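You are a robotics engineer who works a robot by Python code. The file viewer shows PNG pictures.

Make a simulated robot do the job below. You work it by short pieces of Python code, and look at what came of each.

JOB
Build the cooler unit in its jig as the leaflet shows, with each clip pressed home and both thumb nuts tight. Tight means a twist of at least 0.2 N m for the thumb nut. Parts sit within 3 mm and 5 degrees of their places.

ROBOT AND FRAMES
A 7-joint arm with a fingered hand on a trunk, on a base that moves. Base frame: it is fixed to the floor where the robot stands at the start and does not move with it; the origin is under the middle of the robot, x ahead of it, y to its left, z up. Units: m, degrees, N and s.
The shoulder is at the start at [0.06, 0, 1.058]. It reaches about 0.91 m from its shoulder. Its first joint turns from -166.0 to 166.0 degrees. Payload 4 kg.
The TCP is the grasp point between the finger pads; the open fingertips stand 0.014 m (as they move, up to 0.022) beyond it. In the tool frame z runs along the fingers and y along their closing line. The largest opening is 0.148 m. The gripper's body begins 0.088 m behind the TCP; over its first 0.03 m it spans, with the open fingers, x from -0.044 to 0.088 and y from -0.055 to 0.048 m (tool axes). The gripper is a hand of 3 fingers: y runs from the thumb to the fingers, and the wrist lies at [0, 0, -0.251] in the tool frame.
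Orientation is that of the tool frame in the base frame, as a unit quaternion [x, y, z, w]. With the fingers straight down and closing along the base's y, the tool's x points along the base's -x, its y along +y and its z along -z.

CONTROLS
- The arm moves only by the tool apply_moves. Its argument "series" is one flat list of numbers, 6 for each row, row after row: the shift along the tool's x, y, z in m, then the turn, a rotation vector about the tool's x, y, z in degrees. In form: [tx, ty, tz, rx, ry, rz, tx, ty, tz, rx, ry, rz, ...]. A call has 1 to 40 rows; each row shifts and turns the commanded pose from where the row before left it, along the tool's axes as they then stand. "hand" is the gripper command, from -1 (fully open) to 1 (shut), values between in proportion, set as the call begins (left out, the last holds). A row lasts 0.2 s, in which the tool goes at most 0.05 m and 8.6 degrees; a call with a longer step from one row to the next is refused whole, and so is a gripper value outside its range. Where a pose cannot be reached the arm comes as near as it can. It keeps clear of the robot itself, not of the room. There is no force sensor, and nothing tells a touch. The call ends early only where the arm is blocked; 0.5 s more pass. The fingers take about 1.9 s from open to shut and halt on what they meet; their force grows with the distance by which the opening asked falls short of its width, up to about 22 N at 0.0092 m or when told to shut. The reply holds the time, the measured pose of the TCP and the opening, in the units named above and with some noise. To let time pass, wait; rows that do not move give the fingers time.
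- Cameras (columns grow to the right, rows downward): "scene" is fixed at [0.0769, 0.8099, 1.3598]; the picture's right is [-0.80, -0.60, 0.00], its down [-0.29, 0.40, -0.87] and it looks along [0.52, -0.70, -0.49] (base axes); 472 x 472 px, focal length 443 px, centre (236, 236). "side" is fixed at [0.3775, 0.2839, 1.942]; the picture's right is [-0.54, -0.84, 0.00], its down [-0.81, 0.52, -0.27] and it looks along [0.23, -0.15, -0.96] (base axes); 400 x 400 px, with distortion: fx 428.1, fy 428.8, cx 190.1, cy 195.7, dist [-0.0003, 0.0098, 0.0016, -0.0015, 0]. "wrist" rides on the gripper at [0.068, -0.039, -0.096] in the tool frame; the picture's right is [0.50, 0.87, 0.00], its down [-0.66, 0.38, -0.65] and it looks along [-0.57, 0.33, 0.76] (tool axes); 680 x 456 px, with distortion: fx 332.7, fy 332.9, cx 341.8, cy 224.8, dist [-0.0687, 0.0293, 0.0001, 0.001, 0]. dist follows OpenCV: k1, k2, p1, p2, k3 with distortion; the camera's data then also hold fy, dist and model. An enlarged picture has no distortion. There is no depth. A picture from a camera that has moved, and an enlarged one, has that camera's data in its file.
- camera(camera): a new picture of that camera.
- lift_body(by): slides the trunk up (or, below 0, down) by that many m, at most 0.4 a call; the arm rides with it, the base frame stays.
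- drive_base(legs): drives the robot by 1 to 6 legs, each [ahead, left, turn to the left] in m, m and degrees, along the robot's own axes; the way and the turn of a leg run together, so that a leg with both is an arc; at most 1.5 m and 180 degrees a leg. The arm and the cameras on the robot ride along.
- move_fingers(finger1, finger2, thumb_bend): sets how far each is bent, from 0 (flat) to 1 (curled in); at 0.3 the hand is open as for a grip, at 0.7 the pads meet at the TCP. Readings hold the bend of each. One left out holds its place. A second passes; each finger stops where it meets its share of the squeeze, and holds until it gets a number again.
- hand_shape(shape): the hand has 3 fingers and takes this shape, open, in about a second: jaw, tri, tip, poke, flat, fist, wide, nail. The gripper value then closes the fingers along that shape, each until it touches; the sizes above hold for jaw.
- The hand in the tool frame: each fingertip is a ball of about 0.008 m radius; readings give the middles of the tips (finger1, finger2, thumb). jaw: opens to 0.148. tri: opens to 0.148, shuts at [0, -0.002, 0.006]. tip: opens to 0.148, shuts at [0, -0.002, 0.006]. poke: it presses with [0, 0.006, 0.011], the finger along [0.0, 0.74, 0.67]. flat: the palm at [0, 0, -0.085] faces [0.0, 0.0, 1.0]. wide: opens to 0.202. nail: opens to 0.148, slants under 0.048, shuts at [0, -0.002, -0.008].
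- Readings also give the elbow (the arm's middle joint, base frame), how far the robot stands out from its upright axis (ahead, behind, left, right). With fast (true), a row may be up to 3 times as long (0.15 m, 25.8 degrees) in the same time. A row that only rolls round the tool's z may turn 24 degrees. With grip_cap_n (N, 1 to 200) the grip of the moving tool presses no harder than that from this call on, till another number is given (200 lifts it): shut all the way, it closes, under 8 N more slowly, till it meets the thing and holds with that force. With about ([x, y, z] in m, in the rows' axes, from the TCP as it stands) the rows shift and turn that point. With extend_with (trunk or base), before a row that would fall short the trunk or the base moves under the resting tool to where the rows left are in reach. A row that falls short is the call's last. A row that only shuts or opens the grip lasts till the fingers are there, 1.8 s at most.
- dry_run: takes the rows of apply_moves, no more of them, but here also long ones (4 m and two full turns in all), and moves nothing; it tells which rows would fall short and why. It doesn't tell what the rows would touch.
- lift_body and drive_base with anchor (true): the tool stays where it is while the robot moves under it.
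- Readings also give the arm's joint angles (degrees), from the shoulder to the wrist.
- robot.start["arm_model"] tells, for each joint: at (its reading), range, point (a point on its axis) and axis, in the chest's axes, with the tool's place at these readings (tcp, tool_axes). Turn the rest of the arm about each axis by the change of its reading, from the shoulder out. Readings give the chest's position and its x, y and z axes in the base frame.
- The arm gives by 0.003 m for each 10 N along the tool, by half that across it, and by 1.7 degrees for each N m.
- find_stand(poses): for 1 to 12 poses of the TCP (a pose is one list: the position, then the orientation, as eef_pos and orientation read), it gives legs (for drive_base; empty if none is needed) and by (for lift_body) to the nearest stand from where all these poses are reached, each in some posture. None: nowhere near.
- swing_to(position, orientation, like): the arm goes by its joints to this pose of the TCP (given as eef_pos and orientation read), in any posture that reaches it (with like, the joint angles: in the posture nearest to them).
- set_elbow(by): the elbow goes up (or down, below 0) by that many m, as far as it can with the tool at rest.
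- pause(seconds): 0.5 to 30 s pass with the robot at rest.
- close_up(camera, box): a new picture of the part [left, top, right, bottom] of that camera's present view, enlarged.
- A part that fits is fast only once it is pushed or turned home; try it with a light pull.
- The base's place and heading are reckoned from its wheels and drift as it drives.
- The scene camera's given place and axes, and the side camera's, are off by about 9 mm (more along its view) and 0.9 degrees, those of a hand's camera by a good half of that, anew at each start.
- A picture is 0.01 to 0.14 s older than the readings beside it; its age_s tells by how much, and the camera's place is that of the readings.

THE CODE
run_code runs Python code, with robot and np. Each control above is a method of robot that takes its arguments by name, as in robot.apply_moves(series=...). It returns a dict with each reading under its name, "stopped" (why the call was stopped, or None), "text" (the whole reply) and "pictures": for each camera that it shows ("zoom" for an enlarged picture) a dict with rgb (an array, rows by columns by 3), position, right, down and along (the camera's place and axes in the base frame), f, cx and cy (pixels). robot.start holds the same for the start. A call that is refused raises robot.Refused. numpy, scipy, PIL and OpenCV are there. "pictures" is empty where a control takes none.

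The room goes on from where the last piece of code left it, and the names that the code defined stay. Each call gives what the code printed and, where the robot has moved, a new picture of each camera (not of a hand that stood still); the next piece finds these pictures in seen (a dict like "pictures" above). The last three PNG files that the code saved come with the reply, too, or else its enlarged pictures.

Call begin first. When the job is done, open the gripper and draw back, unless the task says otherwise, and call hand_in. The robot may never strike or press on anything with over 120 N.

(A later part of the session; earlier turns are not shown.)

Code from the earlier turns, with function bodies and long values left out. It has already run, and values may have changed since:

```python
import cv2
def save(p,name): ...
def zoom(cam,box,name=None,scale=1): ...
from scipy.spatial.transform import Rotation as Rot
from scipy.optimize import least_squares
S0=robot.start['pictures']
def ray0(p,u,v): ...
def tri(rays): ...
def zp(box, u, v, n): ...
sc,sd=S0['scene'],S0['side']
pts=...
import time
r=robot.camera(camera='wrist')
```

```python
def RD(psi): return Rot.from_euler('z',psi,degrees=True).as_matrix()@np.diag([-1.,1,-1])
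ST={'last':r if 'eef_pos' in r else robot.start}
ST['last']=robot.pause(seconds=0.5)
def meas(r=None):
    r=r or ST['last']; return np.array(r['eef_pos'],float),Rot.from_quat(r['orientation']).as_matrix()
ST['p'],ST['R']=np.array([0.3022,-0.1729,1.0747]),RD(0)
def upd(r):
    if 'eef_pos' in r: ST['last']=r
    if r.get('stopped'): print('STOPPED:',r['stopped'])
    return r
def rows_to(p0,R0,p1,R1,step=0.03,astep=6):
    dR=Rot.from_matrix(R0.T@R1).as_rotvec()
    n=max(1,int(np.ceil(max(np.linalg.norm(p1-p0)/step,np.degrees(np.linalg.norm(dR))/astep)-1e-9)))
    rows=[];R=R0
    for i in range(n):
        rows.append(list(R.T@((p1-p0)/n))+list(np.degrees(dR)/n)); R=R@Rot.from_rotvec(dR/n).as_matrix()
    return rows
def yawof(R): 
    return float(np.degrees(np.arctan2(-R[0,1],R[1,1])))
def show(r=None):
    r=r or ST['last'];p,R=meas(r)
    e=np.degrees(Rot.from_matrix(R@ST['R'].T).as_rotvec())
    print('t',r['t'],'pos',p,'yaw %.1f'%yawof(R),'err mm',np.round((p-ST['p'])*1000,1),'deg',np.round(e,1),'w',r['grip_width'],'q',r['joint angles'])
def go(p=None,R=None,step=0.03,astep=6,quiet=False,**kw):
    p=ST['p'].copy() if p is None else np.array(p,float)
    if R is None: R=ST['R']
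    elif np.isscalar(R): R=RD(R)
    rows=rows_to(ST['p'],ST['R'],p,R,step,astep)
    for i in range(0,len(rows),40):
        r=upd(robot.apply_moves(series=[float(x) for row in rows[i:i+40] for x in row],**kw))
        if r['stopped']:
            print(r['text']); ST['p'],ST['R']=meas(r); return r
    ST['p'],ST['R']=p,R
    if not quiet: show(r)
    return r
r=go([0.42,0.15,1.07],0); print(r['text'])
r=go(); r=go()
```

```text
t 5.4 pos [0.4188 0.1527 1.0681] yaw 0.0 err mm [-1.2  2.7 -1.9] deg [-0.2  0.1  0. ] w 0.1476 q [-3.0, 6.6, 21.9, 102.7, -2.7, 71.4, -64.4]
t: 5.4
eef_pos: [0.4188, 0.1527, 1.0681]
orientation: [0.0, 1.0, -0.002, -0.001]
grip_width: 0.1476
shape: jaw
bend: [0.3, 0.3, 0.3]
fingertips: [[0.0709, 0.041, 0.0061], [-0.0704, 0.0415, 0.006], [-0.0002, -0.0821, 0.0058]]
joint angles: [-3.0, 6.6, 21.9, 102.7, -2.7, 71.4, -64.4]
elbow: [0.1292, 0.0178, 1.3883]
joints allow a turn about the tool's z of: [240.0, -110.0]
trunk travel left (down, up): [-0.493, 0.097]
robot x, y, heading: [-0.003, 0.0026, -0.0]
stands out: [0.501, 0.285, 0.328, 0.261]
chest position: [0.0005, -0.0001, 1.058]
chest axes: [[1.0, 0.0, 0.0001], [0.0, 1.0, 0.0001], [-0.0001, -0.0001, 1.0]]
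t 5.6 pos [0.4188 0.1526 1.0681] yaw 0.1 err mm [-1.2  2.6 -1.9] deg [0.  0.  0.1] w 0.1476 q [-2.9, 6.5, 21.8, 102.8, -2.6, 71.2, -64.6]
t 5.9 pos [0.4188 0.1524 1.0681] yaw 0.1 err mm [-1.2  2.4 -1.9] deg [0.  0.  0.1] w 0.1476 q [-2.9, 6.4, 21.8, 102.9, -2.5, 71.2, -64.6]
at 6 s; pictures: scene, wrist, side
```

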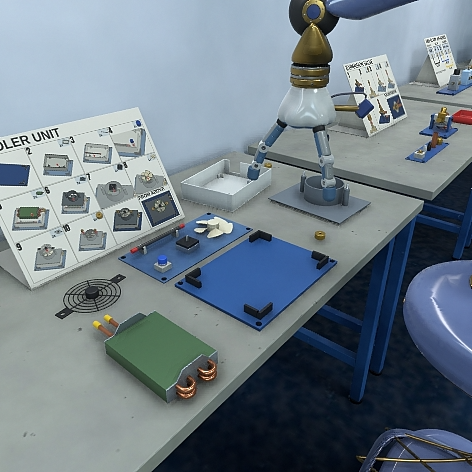

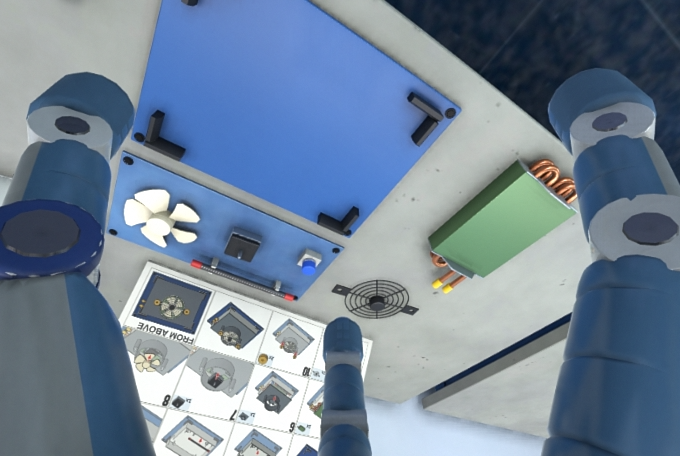

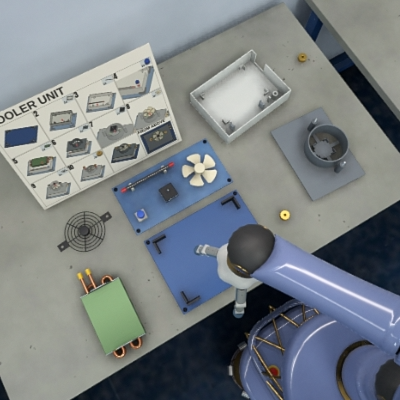

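```python
ims=[];BT=[]
for b in [0.0,0.1,0.2,0.3,0.4,0.5,0.6,0.7]:
    r=upd(robot.move_fingers(finger1=b,finger2=b,thumb_bend=b))
    r=upd(robot.pause(seconds=0.6))
    print(b,r['bend'],r['fingertips'],r['grip_width'],r['eef_pos'])
    BT.append((b,r['fingertips']))
    z=zoom('scene',[215,80,355,220]); ims.append(z['rgb'])
save(np.vstack([np.hstack(ims[:2]),np.hstack(ims[2:4])]),'a.png')
save(np.vstack([np.hstack(ims[4:6]),np.hstack(ims[6:8])]),'b.png')
```

```text
0.0 [0.0, 0.0, 0.01] [[0.0982, 0.0559, -0.014], [-0.0981, 0.0557, -0.0146], [0.0003, -0.1117, -0.0143]] 0.1793 [0.4187, 0.1523, 1.0681]
0.1 [0.11, 0.1, 0.05] [[0.0897, 0.0518, -0.0069], [-0.0899, 0.0524, -0.0063], [0.0002, -0.104, -0.0068]] 0.1647 [0.4187, 0.1523, 1.0681]
0.2 [0.2, 0.19, 0.1] [[0.0799, 0.0474, -0.0001], [-0.0807, 0.0468, 0.0009], [0.0, -0.0946, 0.0003]] 0.1476 [0.4187, 0.1523, 1.0681]
0.3 [0.29, 0.3, 0.28] [[0.0717, 0.0407, 0.0046], [-0.0718, 0.041, 0.0064], [0.0004, -0.0812, 0.0061]] 0.1279 [0.4187, 0.1523, 1.0681]
0.4 [0.4, 0.4, 0.39] [[0.0547, 0.0319, 0.0061], [-0.0545, 0.032, 0.0056], [-0.0003, -0.0637, 0.006]] 0.0957 [0.4187, 0.1523, 1.0681]
0.5 [0.5, 0.5, 0.5] [[0.0404, 0.0234, 0.0052], [-0.0384, 0.0236, 0.0061], [0.0001, -0.0451, 0.0061]] 0.0638 [0.4187, 0.1523, 1.0681]
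0.6 [0.6, 0.6, 0.6] [[0.0234, 0.0129, 0.0061], [-0.0242, 0.0148, 0.0066], [-0.0003, -0.028, 0.0054]] 0.0314 [0.4187, 0.1523, 1.0681]
0.7 [0.69, 0.69, 0.7] [[0.0074, 0.0033, 0.0059], [-0.0076, 0.0038, 0.0058], [0.0001, -0.0078, 0.0062]] 0.0002 [0.4187, 0.1523, 1.0681]
at 19 s; pictures: scene, wrist, side, a.png, b.png
```

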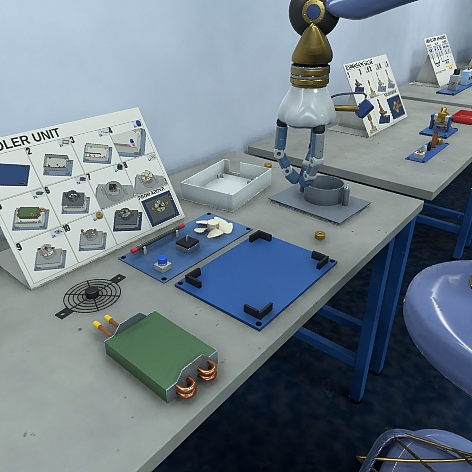

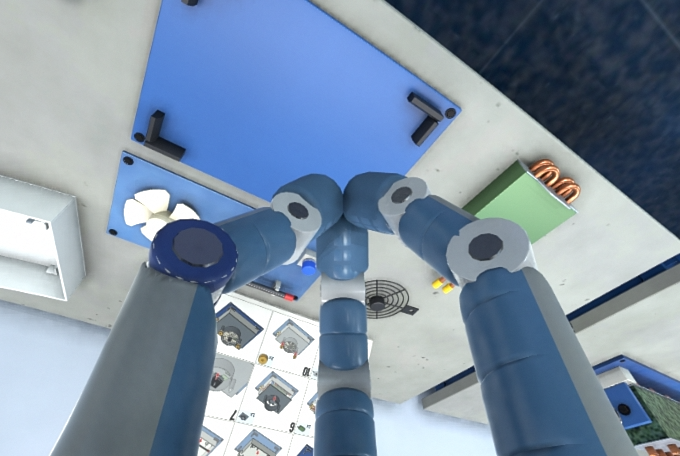

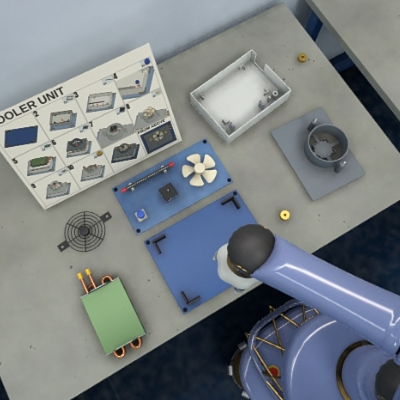

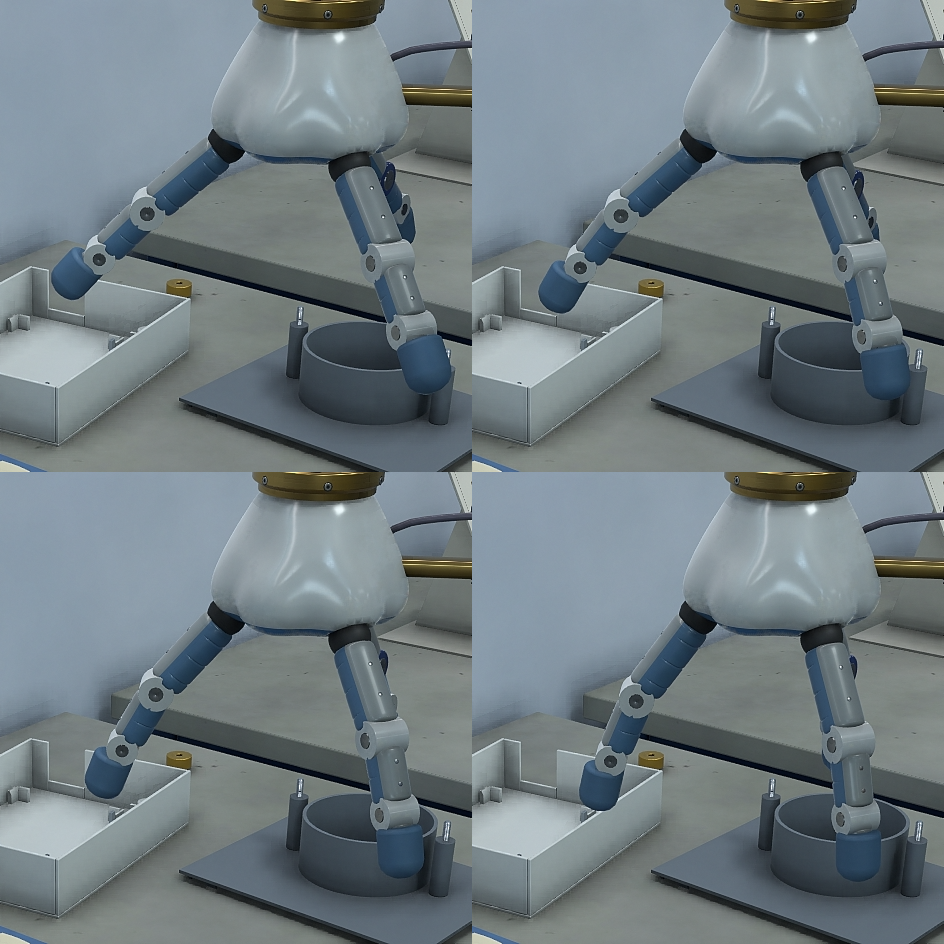

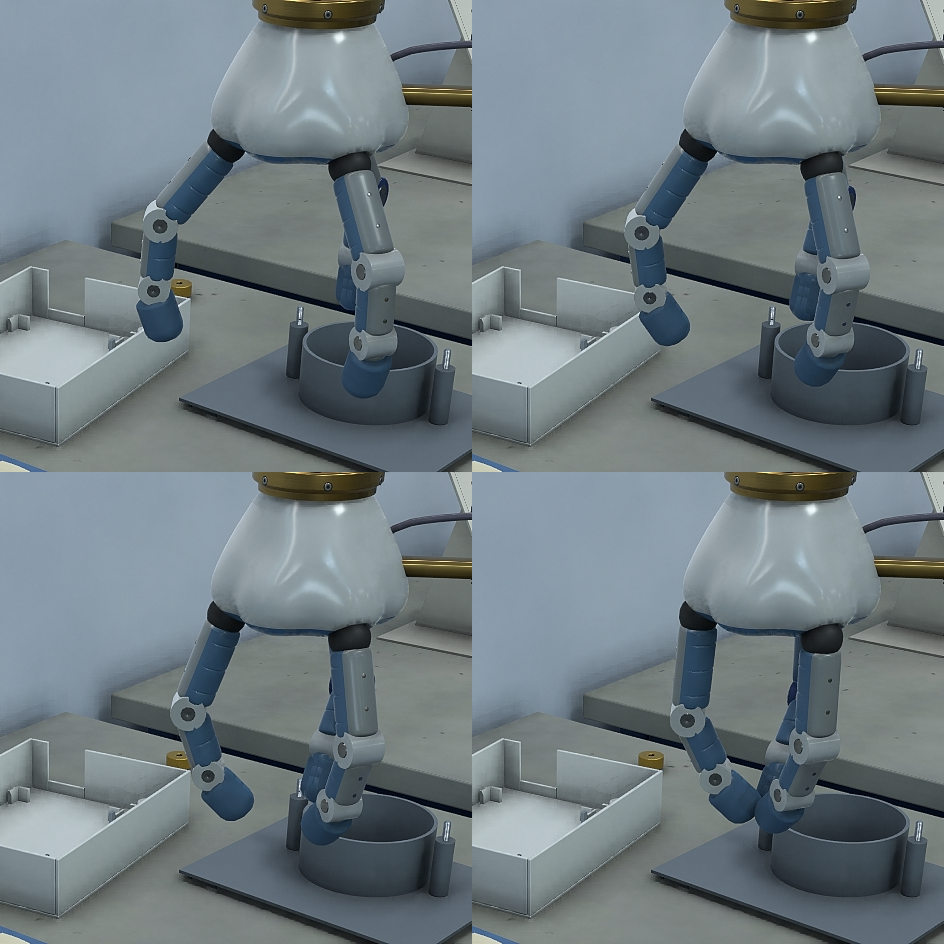

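```python
ims=[]
for sh,h in [('nail',0.3),('nail',0.75),('nail',1.0),('tip',0.85),('poke',None),('flat',None),('fist',None),('jaw',0.85)]:
    if ST['last']['shape']!=sh: r=upd(robot.hand_shape(shape=sh))
    if h is not None: r=upd(robot.apply_moves(series=[0]*6*3,hand=h))
    r=upd(robot.pause(seconds=1.5))
    print(sh,h,r['bend'],r['fingertips'],r['grip_width'],r['eef_pos'])
    z=zoom('scene',[245,100,355,210]); ims.append(z['rgb'])
save(np.vstack([np.hstack(ims[:2]),np.hstack(ims[2:4])]),'a.png')
save(np.vstack([np.hstack(ims[4:6]),np.hstack(ims[6:8])]),'b.png')
```

```text
nail 0.3 [0.59, 0.59, 0.48] [[0.0293, 0.0166, -0.0066], [-0.0281, 0.0172, -0.0061], [-0.0003, -0.0338, -0.006]] 0.0513 [0.4187, 0.1523, 1.0681]
nail 0.75 [0.71, 0.71, 0.58] [[0.0153, 0.0084, -0.0083], [-0.0145, 0.0082, -0.0083], [-0.0004, -0.0175, -0.0081]] 0.0181 [0.4187, 0.1523, 1.0681]
nail 1.0 [0.75, 0.75, 0.65] [[0.0043, 0.0044, -0.0079], [-0.0058, 0.0028, -0.0074], [-0.0001, -0.005, -0.0084]] 0.0 [0.4187, 0.1523, 1.0681]
tip 0.85 [0.67, 0.67, 0.67] [[0.0113, 0.0063, 0.0051], [-0.0106, 0.0074, 0.0059], [0.0003, -0.0127, 0.0059]] 0.0101 [0.4187, 0.1523, 1.0681]
poke None [0.78, 0.78, 0.89] [[0.0152, 0.0086, -0.0328], [-0.0166, 0.0095, -0.0323], [-0.0002, 0.0005, 0.0063]] 0.0001 [0.4187, 0.1523, 1.0681]
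flat None [0.61, 0.6, 0.76] [[0.014, 0.012, 0.0135], [-0.0153, 0.0077, 0.0147], [0.0004, 0.0344, -0.0105]] 0.1419 [0.4187, 0.1523, 1.0681]
fist None [0.88, 0.98, 1.0] [[-0.017, -0.0096, -0.0205], [0.015, -0.0202, -0.0401], [-0.0003, 0.036, -0.04]] 0.0 [0.4187, 0.1523, 1.0681]
jaw 0.85 [0.68, 0.67, 0.66] [[0.0106, 0.0062, 0.0054], [-0.0122, 0.0071, 0.0063], [-0.0001, -0.0144, 0.0058]] 0.0126 [0.4187, 0.1523, 1.0681]
at 49 s; pictures: scene, wrist, side, a.png, b.png
```

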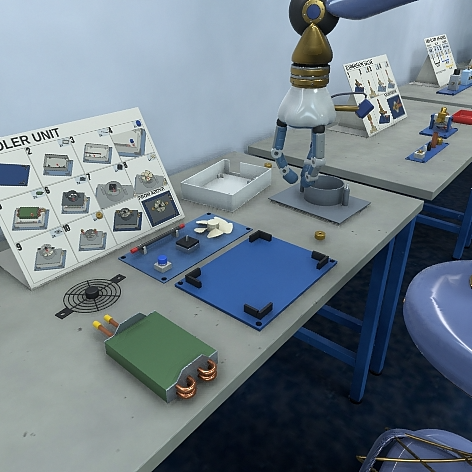

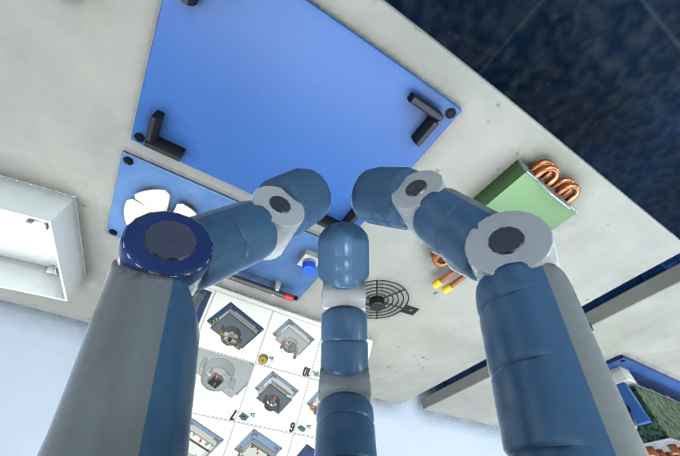

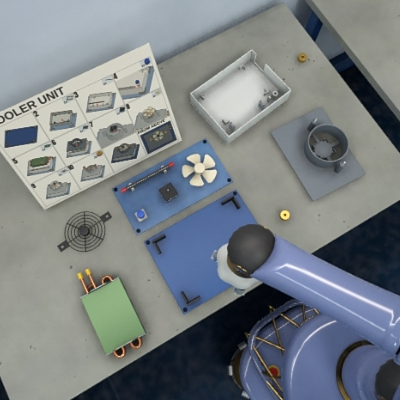

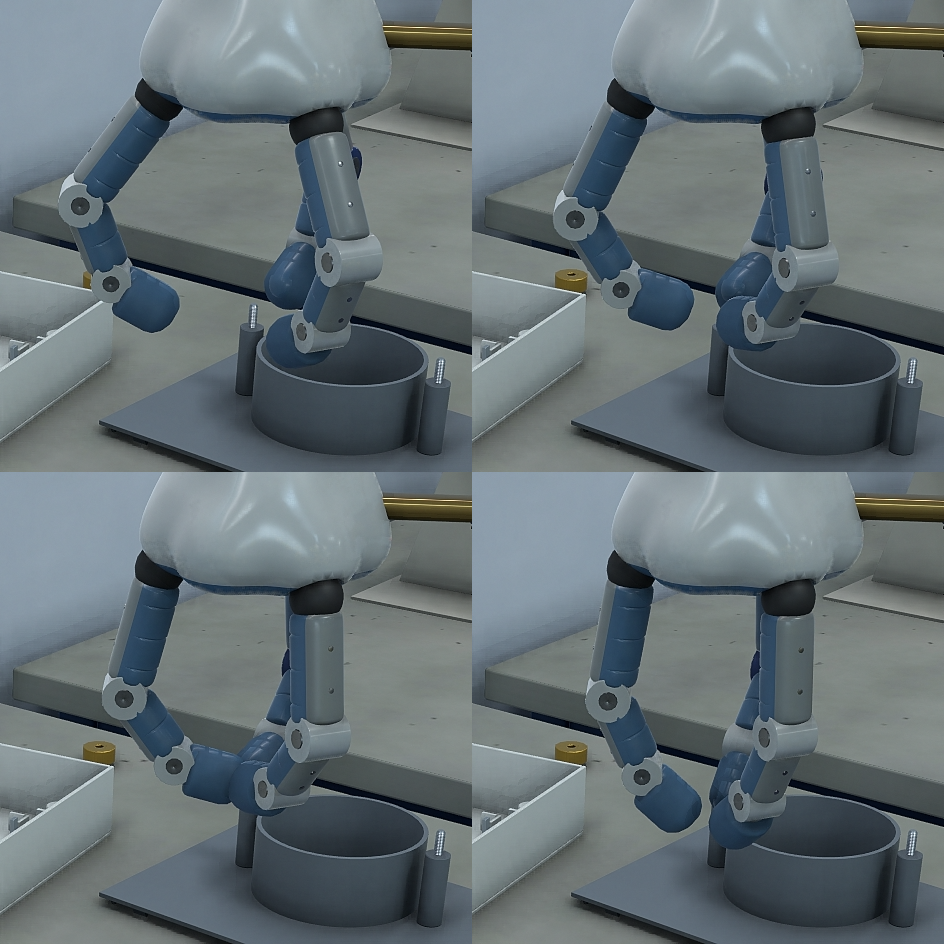

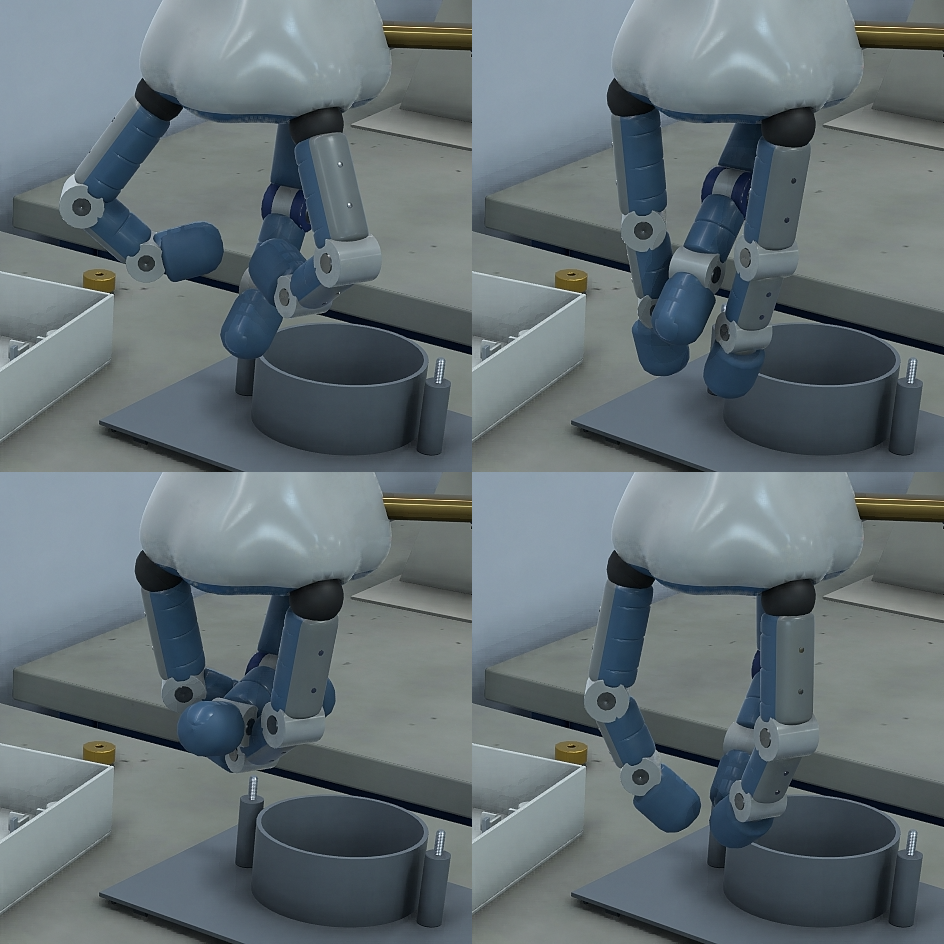

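```python
r=upd(robot.hand_shape(shape='jaw')); r=go(hand=-1); r=upd(robot.pause(seconds=1.5))
CAL={'wrist':np.zeros(6),'scene':np.zeros(6),'side':np.zeros(6)}
W={'T':np.eye(4)}   # reckoned base frame -> world
def campose(p,cal=None,T=None):
    cam=p['cam']; c=CAL[cam] if cal is None else cal
    R=np.array([p['right'],p['down'],p['along']]).T
    U,_,Vt=np.linalg.svd(R);R=U@Vt
    o=np.array(p['position'])+R@c[:3]; R=R@Rot.from_rotvec(c[3:]).as_matrix()
    if cam=='wrist':
        T=p.get('T',W['T']) if T is None else T
        o=T[:3,:3]@o+T[:3,3];R=T[:3,:3]@R
    return o,R
def proj(p,X,cal=None,T=None):
    o,R=campose(p,cal,T); Y=(np.atleast_2d(X)-o)@R
    x=Y[:,0]/Y[:,2];y=Y[:,1]/Y[:,2]
    d=p.get('dist')
    if d is not None:
        r2=x*x+y*y;k=1+d[0]*r2+d[1]*r2**2
        x,y=x*k+2*d[2]*x*y+d[3]*(r2+2*x*x),y*k+d[2]*(r2+2*y*y)+2*d[3]*x*y
    uv=np.c_[p['f']*x+p['cx'],p.get('fy',p['f'])*y+p['cy']]
    uv[Y[:,2]<0]=-1e4
    return uv[0] if np.ndim(X)==1 else uv
def ray(p,u,v):
    o,R=campose(p);q=dict(p);q.update(position=o,right=R[:,0],down=R[:,1],along=R[:,2]);return ray0(q,u,v)
def onz(p,u,v,z):
    o,d=ray(p,u,v);return o+d*(z-o[2])/d[2]
def pic(cam):
    p=dict(robot.camera(camera=cam)['pictures'][cam]);p['cam']=cam;p['T']=W['T'].copy();return p
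def zoom(cam,box,name=None,scale=1):
    z=dict(robot.close_up(camera=cam,box=[int(round(b)) for b in box])['pictures']['zoom']);z['cam']=cam;z['T']=W['T'].copy()
    if name:
        im=z['rgb']
        if scale!=1: im=cv2.resize(im,None,fx=scale,fy=scale,interpolation=cv2.INTER_CUBIC)
        save(im,name)
    return z
def zoom_at(p,X,mag=6,name=None,scale=1):
    h,w=p['rgb'].shape[:2];u,v=proj(p,X);bw,bh=int(round(w/mag)),int(round(h/mag))
    l=int(np.clip(u-bw/2,0,w-bw));t=int(np.clip(v-bh/2,0,h-bh))
    return zoom(p['cam'],[l,t,l+bw,t+bh],name,scale)
def darkblob(z,X,rad=0.0055,search=0.02):
    o,R=campose(z);dist=np.linalg.norm(X-o);px=z['f']/((X-o)@R[:,2])
    u,v=proj(z,X);g=cv2.GaussianBlur(z['rgb'].astype(np.float32).max(2),(0,0),1.0)
    H,Wd=g.shape
    if not(0<u<Wd and 0<v<H): return None
    cosv=abs((X-o)[2])/dist;A0=np.pi*(rad*px)**2*(cosv+0.2*np.sqrt(1-cosv**2))
    s=int(search*px);loc=g[max(0,int(v)-s):int(v)+s,max(0,int(u)-s):int(u)+s]
    lo=np.percentile(loc,1.0);hi=np.median(loc)
    m=(g<lo+0.5*(hi-lo)).astype(np.uint8)
    cs,_=cv2.findContours(m,cv2.RETR_EXTERNAL,cv2.CHAIN_APPROX_NONE);best=None
    for c in cs:
        hull=cv2.convexHull(c);A=cv2.contourArea(hull)
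        if not 0.6*A0<A<1.7*A0 or cv2.contourArea(c)<0.85*A or len(c)<10: continue
        x,y,w,h=cv2.boundingRect(c)
        if x==0 or y==0 or x+w>=Wd or y+h>=H: continue
        e=cv2.fitEllipse(c)
        if abs(np.pi*e[1][0]*e[1][1]/4/A-1)>0.08 or min(e[1])/max(e[1])<0.35: continue
        M=cv2.moments(hull);cu,cv=M['m10']/M['m00']+.5,M['m01']/M['m00']+.5
        dd=np.hypot(cu-u,cv-v)
        if dd<search*px and(best is None or dd<best[0]): best=(dd,cu,cv,A/A0)
    return best
sd['cam']='side';sc['cam']='scene'
b1=[105,125,240,260]
LM={'jFL':onz(sd,*zp(b1,292,800,920),0.829),'jFR':onz(sd,*zp(b1,885,466,920),0.829),'jNL':onz(sd,*zp([40,200,210,370],785,593,920),0.829),'jNR':onz(sd,275,257,0.829),
'tNL':onz(sd,*zp(b1,227,720,920),0.825),'tFL':onz(sd,*zp(b1,71,440,920),0.825),'tFR':onz(sd,*zp(b1,679,113,920),0.825),'tNR':onz(sd,*zp(b1,845,376,920),0.825)}
print(LM)
OBS=[]
def strip(z): return {k:v for k,v in z.items() if k!='rgb'}
def observe(cam,search=0.02,tiles=None):
    p=pic(cam);h,w=p['rgb'].shape[:2];out=[]
    for k,X in LM.items():
        u,v=proj(p,X)
        if not(15<u<w-15 and 15<v<h-15): continue
        z=zoom_at(p,X,6);b=darkblob(z,X,search=search)
        if b: out.append((k,strip(z),b[1],b[2]))
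        if tiles is not None:
            im=z['rgb'].copy()
            if b: cv2.drawMarker(im,(int(b[1]),int(b[2])),(255,0,0),0,20,1)
            cv2.drawMarker(im,tuple(int(a) for a in proj(z,X)),(0,255,0),0,20,1)
            tiles.append(cv2.resize(im,(340,228)))
    return out
def montage(t,name,n=3):
    t=list(t)
    while len(t)%n: t.append(np.zeros_like(t[0]))
    save(np.vstack([np.hstack(t[i:i+n]) for i in range(0,len(t),n)]),name)
T=[];t0=time.time();o=observe('wrist',tiles=T);print([a[0] for a in o],time.time()-t0);montage(T,'a.png');OBS+=o
```

```text
t 50.7 pos [0.4187 0.1523 1.0681] yaw 0.1 err mm [-1.3  2.3 -1.9] deg [0.  0.  0.1] w 0.1427 q [-2.9, 6.4, 21.8, 102.9, -2.5, 71.2, -64.6]
{'jFL': array([0.5949, 0.2766, 0.829 ]), 'jFR': array([0.5828, 0.0094, 0.829 ]), 'jNL': array([0.3991, 0.2851, 0.829 ]), 'jNR': array([0.3847, 0.0178, 0.829 ]), 'tNL': array([0.636 , 0.2818, 0.825 ]), 'tFL': array([0.7671, 0.2765, 0.825 ]), 'tFR': array([ 0.7545, -0.0048,  0.825 ]), 'tNR': array([0.6233, 0.0009, 0.825 ])}
['jNL', 'tNL', 'tFR', 'tNR'] 9.249249935150146
at 52 s; pictures: scene, wrist, side, a.png
```

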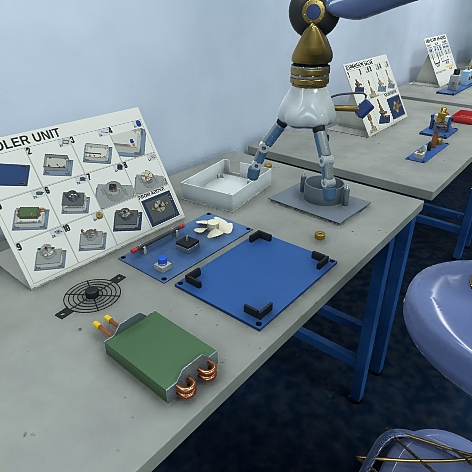

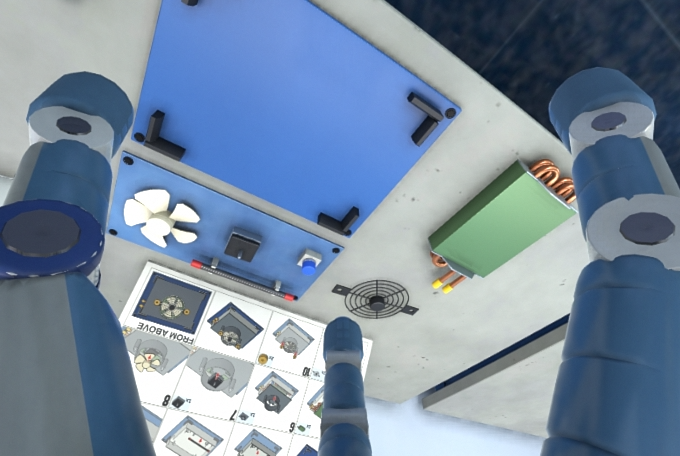

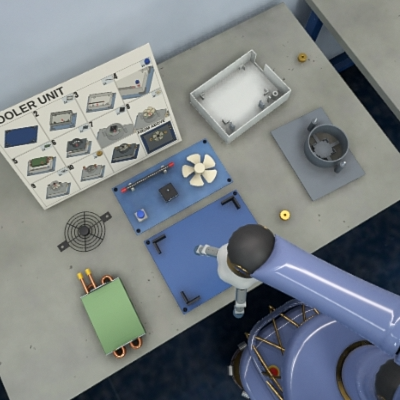

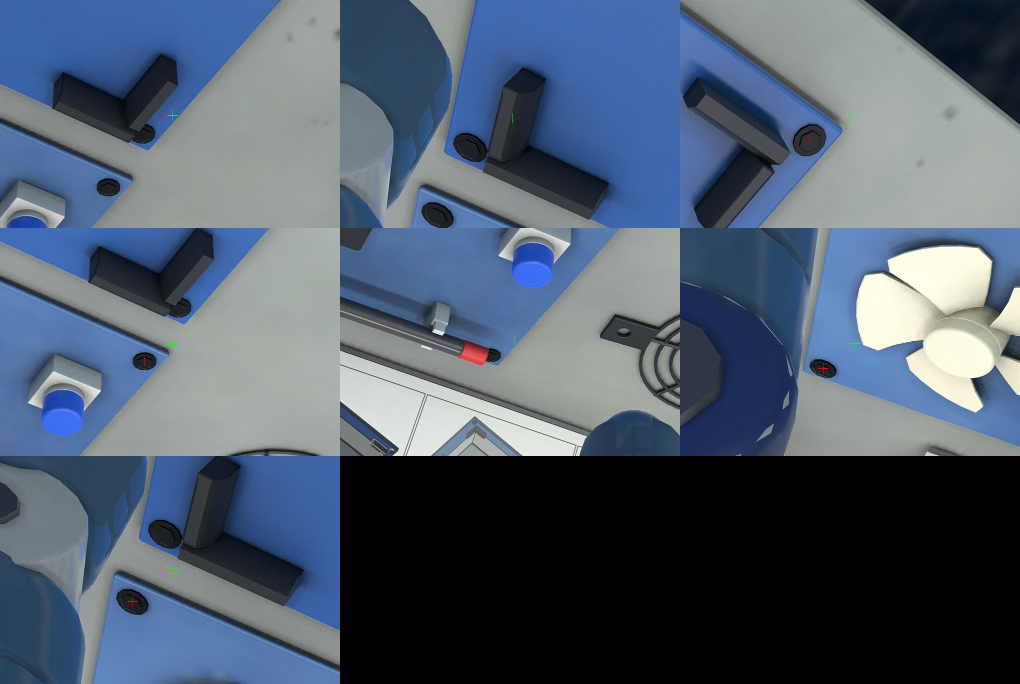

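```python
off=np.mean([onz(z,u,v,LM[k][2])-LM[k] for k,z,u,v in OBS],0);print(off)
for k in LM: LM[k]=LM[k]+off
def RT(psi,tx=0,ty=0): return Rot.from_rotvec(np.radians([tx,ty,0])).as_matrix()@RD(psi)
poses=[([0.52,0.10,1.02],RT(-30)),([0.55,0.22,1.0],RT(-90)),([0.62,0.2,1.0],RT(-150)),([0.62,0.12,1.04],RT(-200))]
for p,R in poses:
    r=go(p,R,step=0.04,astep=8); 
    if r['stopped']: break
    upd(robot.pause(seconds=0.7))
    o=observe('wrist');print([a[0] for a in o]);OBS+=o
```

```text
[ 0.0192 -0.0091  0.    ]
t 53.6 pos [0.5197 0.1005 1.0198] yaw -30.0 err mm [-0.3  0.5 -0.2] deg [-0.1  0.  -0. ] w 0.1482 q [-1.6, 21.8, 14.2, 90.8, -5.8, 68.1, -43.1]
['tNL', 'tFR', 'tNR']
t 56.3 pos [0.5496 0.2197 0.9987] yaw -90.2 err mm [-0.4 -0.3 -1.3] deg [-0.2 -0.  -0.2] w 0.1482 q [-21.6, 34.2, 4.3, 74.1, -2.7, 71.9, 26.0]
['jFL', 'tNL', 'tFR', 'tNR']
t 59.0 pos [0.6197 0.2018 0.9984] yaw -150.0 err mm [-0.3  1.8 -1.6] deg [0.1 0.1 0. ] w 0.1482 q [-23.4, 46.9, -7.9, 51.8, 5.9, 81.8, 77.0]
['tNR']
t 61.4 pos [0.6188 0.1219 1.0397] yaw 160.1 err mm [-1.2  1.9 -0.3] deg [ 0.2 -0.   0.1] w 0.1482 q [-21.2, 41.3, -18.1, 56.2, 12.2, 84.1, 116.1]
['jFL', 'jFR', 'tNR']
at 62 s; pictures: scene, wrist, side, 128_zoom.png, 129_zoom.png, 130_zoom.png
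```

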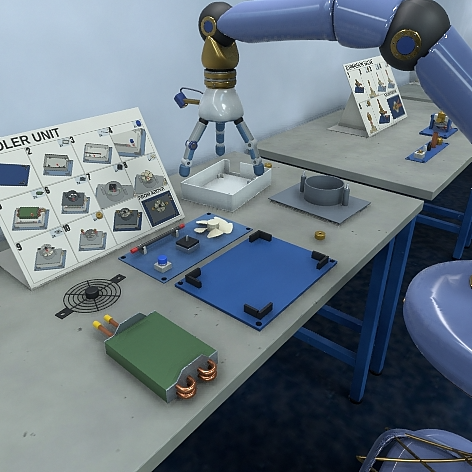

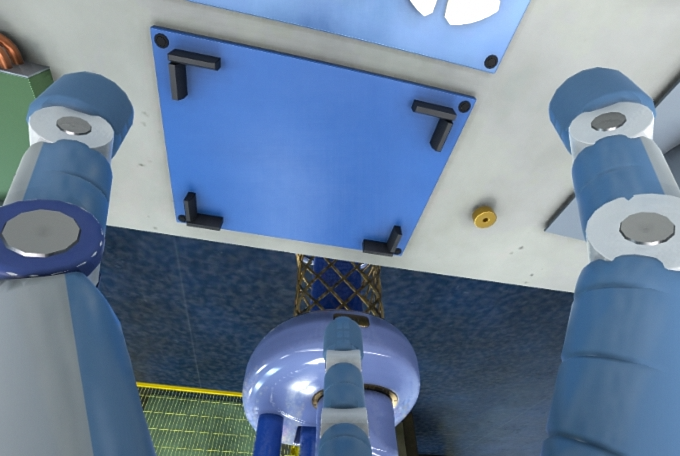

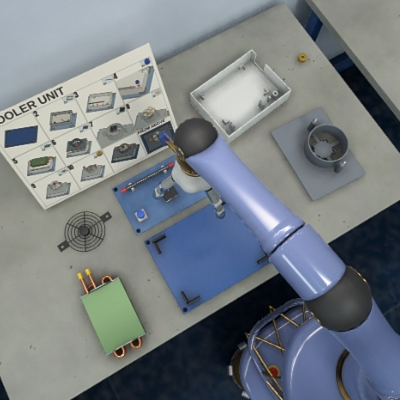

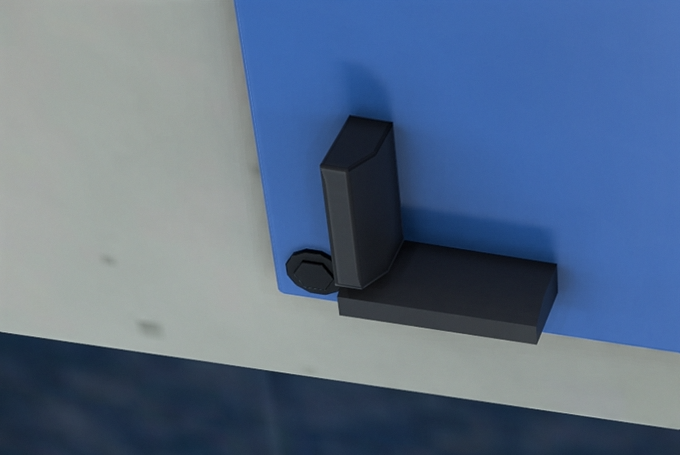

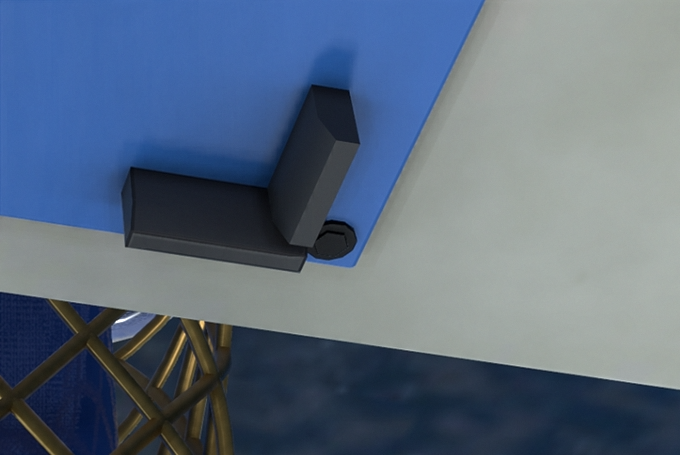

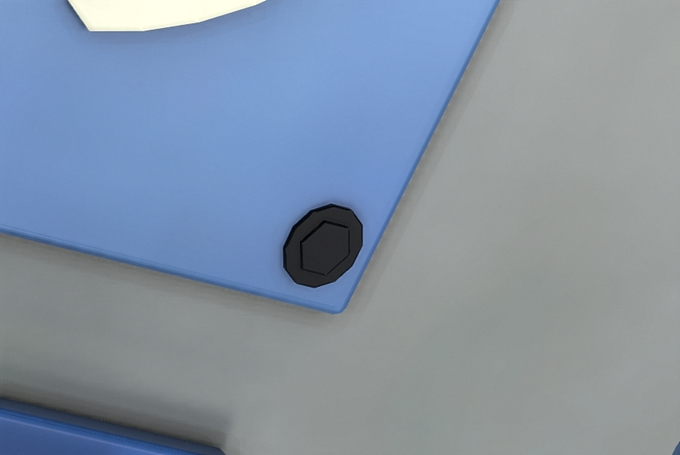

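```python
poses=[([0.62,0.14,1.04],RT(-205,0,-30)),([0.70,0.14,1.06],RT(-205,0,-30)),([0.52,0.14,1.02],RT(-205,0,-28)),([0.48,0.13,1.03],RT(-120,25,0)),([0.58,0.14,1.05],RT(-120,25,-10)),([0.50,0.15,1.02],RT(-30,0,20)),([0.50,0.13,1.03],RT(50,-25,0))]
for p,R in poses:
    r=go(p,R,step=0.04,astep=8); 
    if r['stopped']: break
    upd(robot.pause(seconds=0.7))
    o=observe('wrist');print([a[0] for a in o]);OBS+=o
save(pic('wrist'),'a.png')
```

```text
t 63.4 pos [0.619  0.1412 1.0393] yaw 158.1 err mm [-1.   1.2 -0.7] deg [0.1 0.2 0.2] w 0.1482 q [-37.7, 21.4, -25.3, 95.3, 1.8, 36.3, 130.0]
['jFL', 'jFR', 'tNL', 'tFR', 'tNR']
t 65.1 pos [0.6988 0.1429 1.0589] yaw 158.0 err mm [-1.2  2.9 -1.1] deg [0.1 0.5 0.1] w 0.1482 q [-29.2, 34.0, -22.3, 71.8, 7.7, 47.4, 124.7]
['jFL', 'jFR', 'tNL', 'tFL', 'tFR', 'tNR']
t 67.2 pos [0.5189 0.1398 1.0188] yaw 157.7 err mm [-1.1 -0.2 -1.2] deg [ 0.  -0.2  0. ] w 0.1482 q [-51.0, 7.9, -30.7, 116.3, -11.7, 30.9, 145.3]
['tNR']
t 70.5 pos [0.4787 0.1301 1.0282] yaw -117.3 err mm [-1.3  0.1 -1.8] deg [-0.  -0.2  0.3] w 0.1482 q [-19.1, 14.6, -18.4, 104.1, 32.8, 65.4, 16.1]
['tNR']
t 72.2 pos [0.5774 0.14   1.0458] yaw -119.1 err mm [-2.6  0.  -4.2] deg [-0.   0.5  0. ] w 0.1482 q [-17.1, 23.6, -17.4, 88.6, 36.0, 62.6, 16.4]
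['tNL', 'tFL', 'tFR', 'tNR']
t 75.7 pos [0.4982 0.1496 1.0168] yaw -28.3 err mm [-1.8 -0.4 -3.2] deg [ 0.1 -0.3  0.2] w 0.1482 q [-17.7, 35.2, -2.9, 71.5, 6.7, 92.5, -45.9]
['tNL', 'tFL', 'tFR', 'tNR']
t 79.0 pos [0.4986 0.1296 1.0294] yaw 53.1 err mm [-1.4 -0.4 -0.6] deg [-0.1  0.1  0.3] w 0.1482 q [-23.9, 26.9, 6.2, 85.0, -24.8, 82.3, -104.1]
['tNL', 'tFR', 'tNR']
at 80 s; pictures: scene, wrist, side, a.png
```

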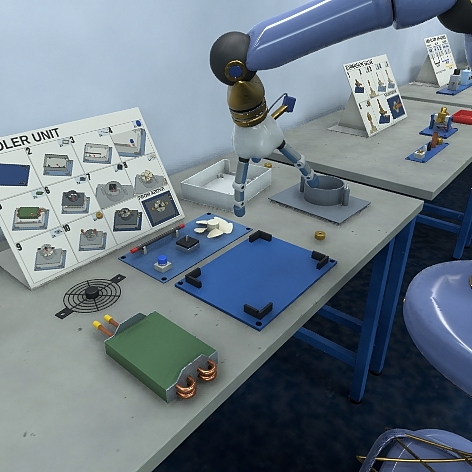

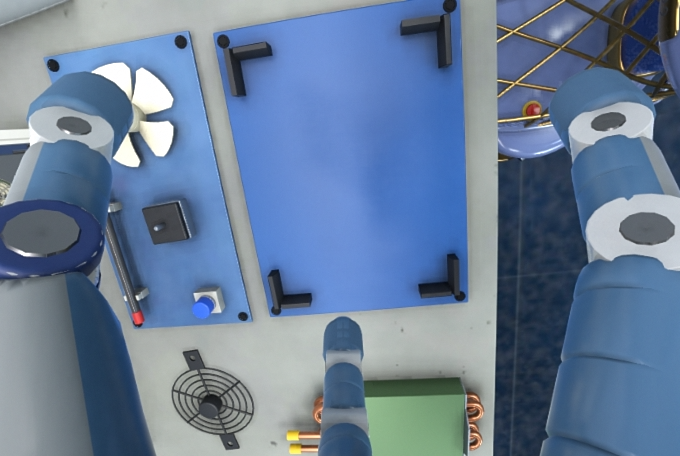

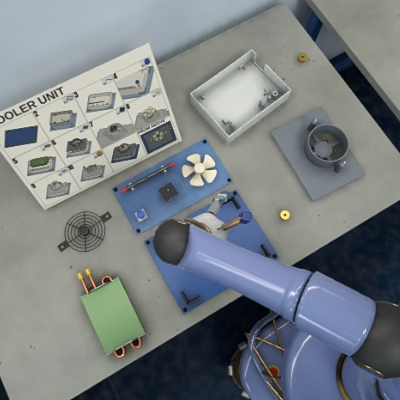

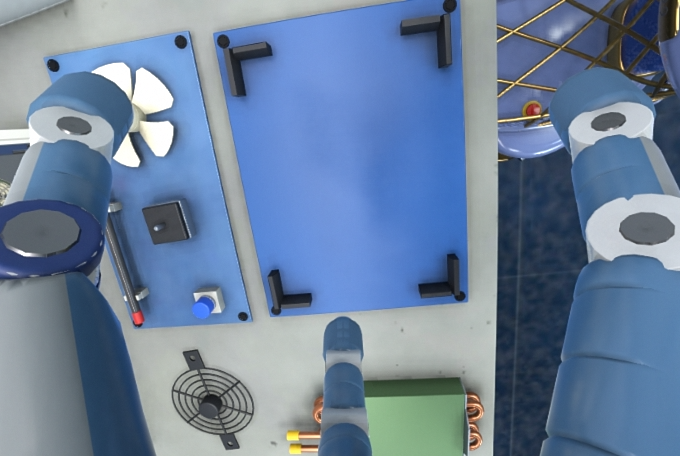

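```python
keys=list(LM)
def BA(OBS,verbose=True):
    def res(x):
        out=[]
        for k,z,u,v in OBS:
            X=x[6+3*keys.index(k):9+3*keys.index(k)]
            o,R=campose(z,x[:6]);out+=list((proj(z,X,x[:6])-[u,v])/z['f']*((X-o)@R[:,2])*1000)
        P=x[6:].reshape(-1,3)
        out+=list((P[1:4,2]-P[0,2])*1000)+list((P[5:8,2]-P[4,2])*1000)
        out+=list((x[6:]-x0[6:])*5)+list(x[:3]*50)+list(x[3:6]*20)
        return np.array(out)
    x0=np.r_[CAL['wrist'],np.concatenate([LM[k] for k in keys])]
    s=least_squares(res,x0,loss='soft_l1',f_scale=1.0,x_scale=0.01)
    rr=res(s.x)[:2*len(OBS)].reshape(-1,2)
    if verbose:
        for (k,z,u,v),e in zip(OBS,rr): print(k,np.round(z['position'],2),np.round(e,2))
    print('rms',np.sqrt((rr**2).mean()),'cal mm',s.x[:3]*1000,'deg',np.degrees(s.x[3:6]))
    return s.x
x=BA(OBS);print(x[6:].reshape(-1,3))
```

```text
jNL [0.35 0.11 1.17] [-0.  0.]
tNL [0.35 0.11 1.17] [ 0.42 -0.26]
tFR [0.35 0.11 1.17] [0.5  0.14]
tNR [0.35 0.11 1.17] [0.53 0.28]
tNL [0.44 0.1  1.12] [-0.28  0.51]
tFR [0.44 0.1  1.12] [-0.15  0.5 ]
tNR [0.44 0.1  1.12] [0.2  0.52]
jFL [0.51 0.29 1.1 ] [-0.78  0.22]
tNL [0.51 0.29 1.1 ] [-1.61  0.24]
tFR [0.51 0.29 1.1 ] [-1.37 -0.48]
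tNR [0.51 0.29 1.1 ] [-1.07  0.08]
tNR [0.66 0.27 1.09] [0.5  0.33]
jFL [0.69 0.14 1.14] [-0.25 -0.97]
jFR [0.69 0.14 1.14] [-0.21 -0.94]
tNR [0.69 0.14 1.14] [ 0.19 -1.24]
jFL [0.64 0.15 1.16] [0.68 0.26]
jFR [0.64 0.15 1.16] [2.28 0.25]
tNL [0.64 0.15 1.16] [ 1.81 -0.14]
tFR [0.64 0.15 1.16] [ 2.31 -0.26]
tNR [0.64 0.15 1.16] [ 2.56 -0.04]
jFL [0.72 0.15 1.18] [-1.43  0.23]
jFR [0.72 0.15 1.18] [-0.81  0.44]
tNL [0.72 0.15 1.18] [-0.23 -0.46]
tFL [0.72 0.15 1.18] [ 0.03 -0.19]
tFR [0.72 0.15 1.18] [-0.48  0.14]
tNR [0.72 0.15 1.18] [-0.42 -0.11]
tNR [0.54 0.15 1.14] [0.56 1.31]
tNR [0.48 0.16 1.15] [-1.06 -1.35]
tNL [0.56 0.17 1.17] [-0.03 -0.17]
tFL [0.56 0.17 1.17] [-0.46 -0.18]
tFR [0.56 0.17 1.17] [-0.18 -0.48]
tNR [0.56 0.17 1.17] [ 0.12 -0.33]
tNL [0.46 0.15 1.13] [ 1.  -0.2]
tFL [0.46 0.15 1.13] [-0.15  0.23]
tFR [0.46 0.15 1.13] [0.06 0.48]
tNR [0.46 0.15 1.13] [0.   0.15]
tNL [0.49 0.1  1.15] [-0.05  1.  ]
tFR [0.49 0.1  1.15] [-0.04 -0.1 ]
tNR [0.49 0.1  1.15] [ 0.21 -0.  ]
rms 0.7595702647283622 cal mm [-1.716  -4.4985  4.04  ] deg [-0.5503  0.3574  0.5665]
[[ 0.6093  0.2716  0.831 ]
 [ 0.5986  0.0034  0.831 ]
 [ 0.4129  0.2782  0.831 ]
 [ 0.4038  0.0086  0.831 ]
 [ 0.6509  0.2765  0.8253]
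 [ 0.7831  0.2712  0.8253]
 [ 0.7719 -0.0117  0.8251]
 [ 0.6395 -0.0063  0.8255]]
at 80 s; pictures: none, as the robot has not moved
```

```python
CAL['wrist']=x[:6].copy()
for i,k in enumerate(keys): LM[k]=x[6+3*i:9+3*i].copy()
ROLL=[]
go([0.6395,-0.0063,1.03],0,step=0.04,astep=8)
def rollto(psi):
    # roll about the vertical, tracking unwrapped yaw
    while abs(psi-ST['psi'])>1e-6:
        d=np.clip(psi-ST['psi'],-120,120);ST['psi']+=d;r=go(None,ST['psi'],astep=12,quiet=True)
    return r if 'r' in dir() else None
ST['psi']=0
for zz,seq in [(1.03,[45,-15,-75,-135,-195,-240]),(0.915,[-240,-195,-135,-75,-15,45])]:
    go([0.6395,-0.0063,zz],quiet=True)
    for psi in seq:
        rollto(psi);upd(robot.pause(seconds=0.8));show()
        o=observe('wrist',search=0.012);ROLL.append((zz,psi,o));print([(a[0],np.round((onz(a[1],a[2],a[3],LM[a[0]][2])-LM[a[0]])[:2]*1000,1)) for a in o])
go([0.6,0.0,1.03],0)
save(pic('wrist'),'a.png')
```

```text
t 81.5 pos [ 0.6384 -0.0025  1.029 ] yaw -0.2 err mm [-1.1  3.8 -1. ] deg [-0.2  0.1 -0.2] w 0.1482 q [0.4, 42.1, 0.1, 54.8, -0.2, 83.1, -90.1]
t 83.7 pos [ 0.6402 -0.0051  1.0281] yaw 45.0 err mm [ 0.7  1.2 -1.9] deg [-0.2 -0.1  0. ] w 0.1482 q [4.8, 42.7, 9.1, 54.2, -6.3, 83.4, -132.3]
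[('jFR', array([ 0.7, -1.5])), ('tNL', array([ 0.2, -1.4])), ('tFL', array([-0.2, -2. ])), ('tFR', array([-0.3,  0.1])), ('tNR', array([ 0.4, -0.1]))]
t 85.9 pos [ 0.6388 -0.0058  1.0287] yaw -14.9 err mm [-0.7  0.5 -1.3] deg [-0.5  0.1  0.1] w 0.1482 q [-0.2, 42.3, -1.5, 54.5, 0.7, 83.2, -76.1]
[('jFR', array([-1.6, -1. ])), ('tFR', array([-1.4,  0.2])), ('tNR', array([-1.4,  0.1]))]
t 88.1 pos [ 0.6386 -0.0049  1.0286] yaw -74.9 err mm [-0.9  1.4 -1.4] deg [-0.2 -0.1  0.1] w 0.1482 q [-6.6, 42.7, -14.7, 54.8, 9.8, 83.4, -20.5]
[('jFR', array([-0.6, -0.3])), ('tFR', array([-0.4,  0.7])), ('tNR', array([-0.6,  0.5]))]
t 90.4 pos [ 0.6396 -0.0056  1.0284] yaw -134.7 err mm [ 0.1  0.7 -1.6] deg [-0.2 -0.2  0.3] w 0.1482 q [-11.2, 44.1, -24.9, 54.3, 17.0, 84.5, 35.8]
[('jFR', array([-0.8,  0.6])), ('tFR', array([-0.8,  1.3])), ('tNR', array([-1.2,  1.3]))]
t 92.6 pos [ 0.6396 -0.005   1.0289] yaw 164.9 err mm [ 0.1  1.3 -1.1] deg [-0.1  0.1 -0.1] w 0.1482 q [-15.4, 45.9, -34.9, 54.3, 24.3, 86.0, 92.8]
[('jFR', array([ 0.8, -0. ])), ('jNR', array([1.4, 2.4])), ('tNR', array([0., 1.]))]
t 94.5 pos [ 0.6387 -0.0053  1.0297] yaw 120.3 err mm [-0.8  1.  -0.3] deg [0.2 0.  0.3] w 0.1482 q [-19.0, 48.3, -44.4, 54.2, 31.6, 87.7, 134.2]
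[('jFL', array([ 1.9, -3.8])), ('jFR', array([ 1.8, -1.4])), ('jNR', array([1.9, 1. ])), ('tNL', array([ 0.7, -1.6])), ('tNR', array([ 1. , -0.1]))]
t 96.5 pos [ 0.6403 -0.0017  0.9139] yaw 120.3 err mm [ 0.8  4.6 -1.1] deg [0.2 0.  0.3] w 0.1482 q [-21.2, 52.8, -41.4, 67.3, 33.9, 71.6, 130.9]
[('jFR', array([2.2, 0. ])), ('jNR', array([0.8, 2.7])), ('tNR', array([1.5, 1.3]))]
t 98.4 pos [ 0.6388 -0.0051  0.9137] yaw 164.8 err mm [-0.7  1.2 -1.3] deg [ 0.   0.1 -0.2] w 0.1482 q [-16.7, 50.3, -32.2, 67.4, 26.0, 69.3, 90.0]
[('jFR', array([ 1.2, -0.2])), ('jNR', array([2.1, 2.2])), ('tNR', array([0.2, 0.6]))]
t 100.7 pos [ 0.6385 -0.0054  0.9145] yaw -135.0 err mm [-1.   0.9 -0.5] deg [-0.3  0.   0. ] w 0.1482 q [-11.0, 48.0, -21.0, 67.8, 16.7, 67.0, 34.9]
[('jFR', array([ 0.5, -0. ])), ('tFR', array([0.6, 1.7])), ('tNR', array([0. , 0.4]))]
t 102.8 pos [ 0.6395 -0.0047  0.9147] yaw -75.0 err mm [ 0.   1.6 -0.3] deg [-0.1  0.1 -0. ] w 0.1482 q [-3.7, 46.8, -7.7, 67.4, 6.2, 66.3, -19.0]
[('jFR', array([-1.5, -0.5])), ('tFR', array([0.5, 0.2])), ('tNR', array([-1.,  0.]))]
t 105.2 pos [ 0.6396 -0.0054  0.9147] yaw -14.9 err mm [ 0.1  0.9 -0.3] deg [-0.1  0.1  0.1] w 0.1482 q [3.6, 46.9, 5.5, 67.2, -4.5, 66.2, -73.1]
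[('jFR', array([-0.5, -3. ])), ('tFR', array([-0.1, -1.5])), ('tNR', array([-0.3, -1.7]))]
t 107.4 pos [ 0.6396 -0.006   0.9136] yaw 44.9 err mm [ 0.1  0.3 -1.4] deg [-0.2  0.2 -0.1] w 0.1482 q [9.7, 47.4, 16.8, 67.6, -13.6, 66.9, -127.7]
[('jFR', array([ 0.4, -1.6])), ('tNL', array([-0.2, -0.6])), ('tFR', array([0.1, 0.4])), ('tNR', array([0.2, 0.1]))]
t 109.3 pos [0.5998 0.001  1.0294] yaw -0.0 err mm [-0.2  1.  -0.6] deg [ 0.  -0.3  0. ] w 0.1482 q [5.6, 33.7, 9.3, 69.6, -5.3, 76.9, -86.7]
at 109 s; pictures: scene, wrist, side, a.png
```

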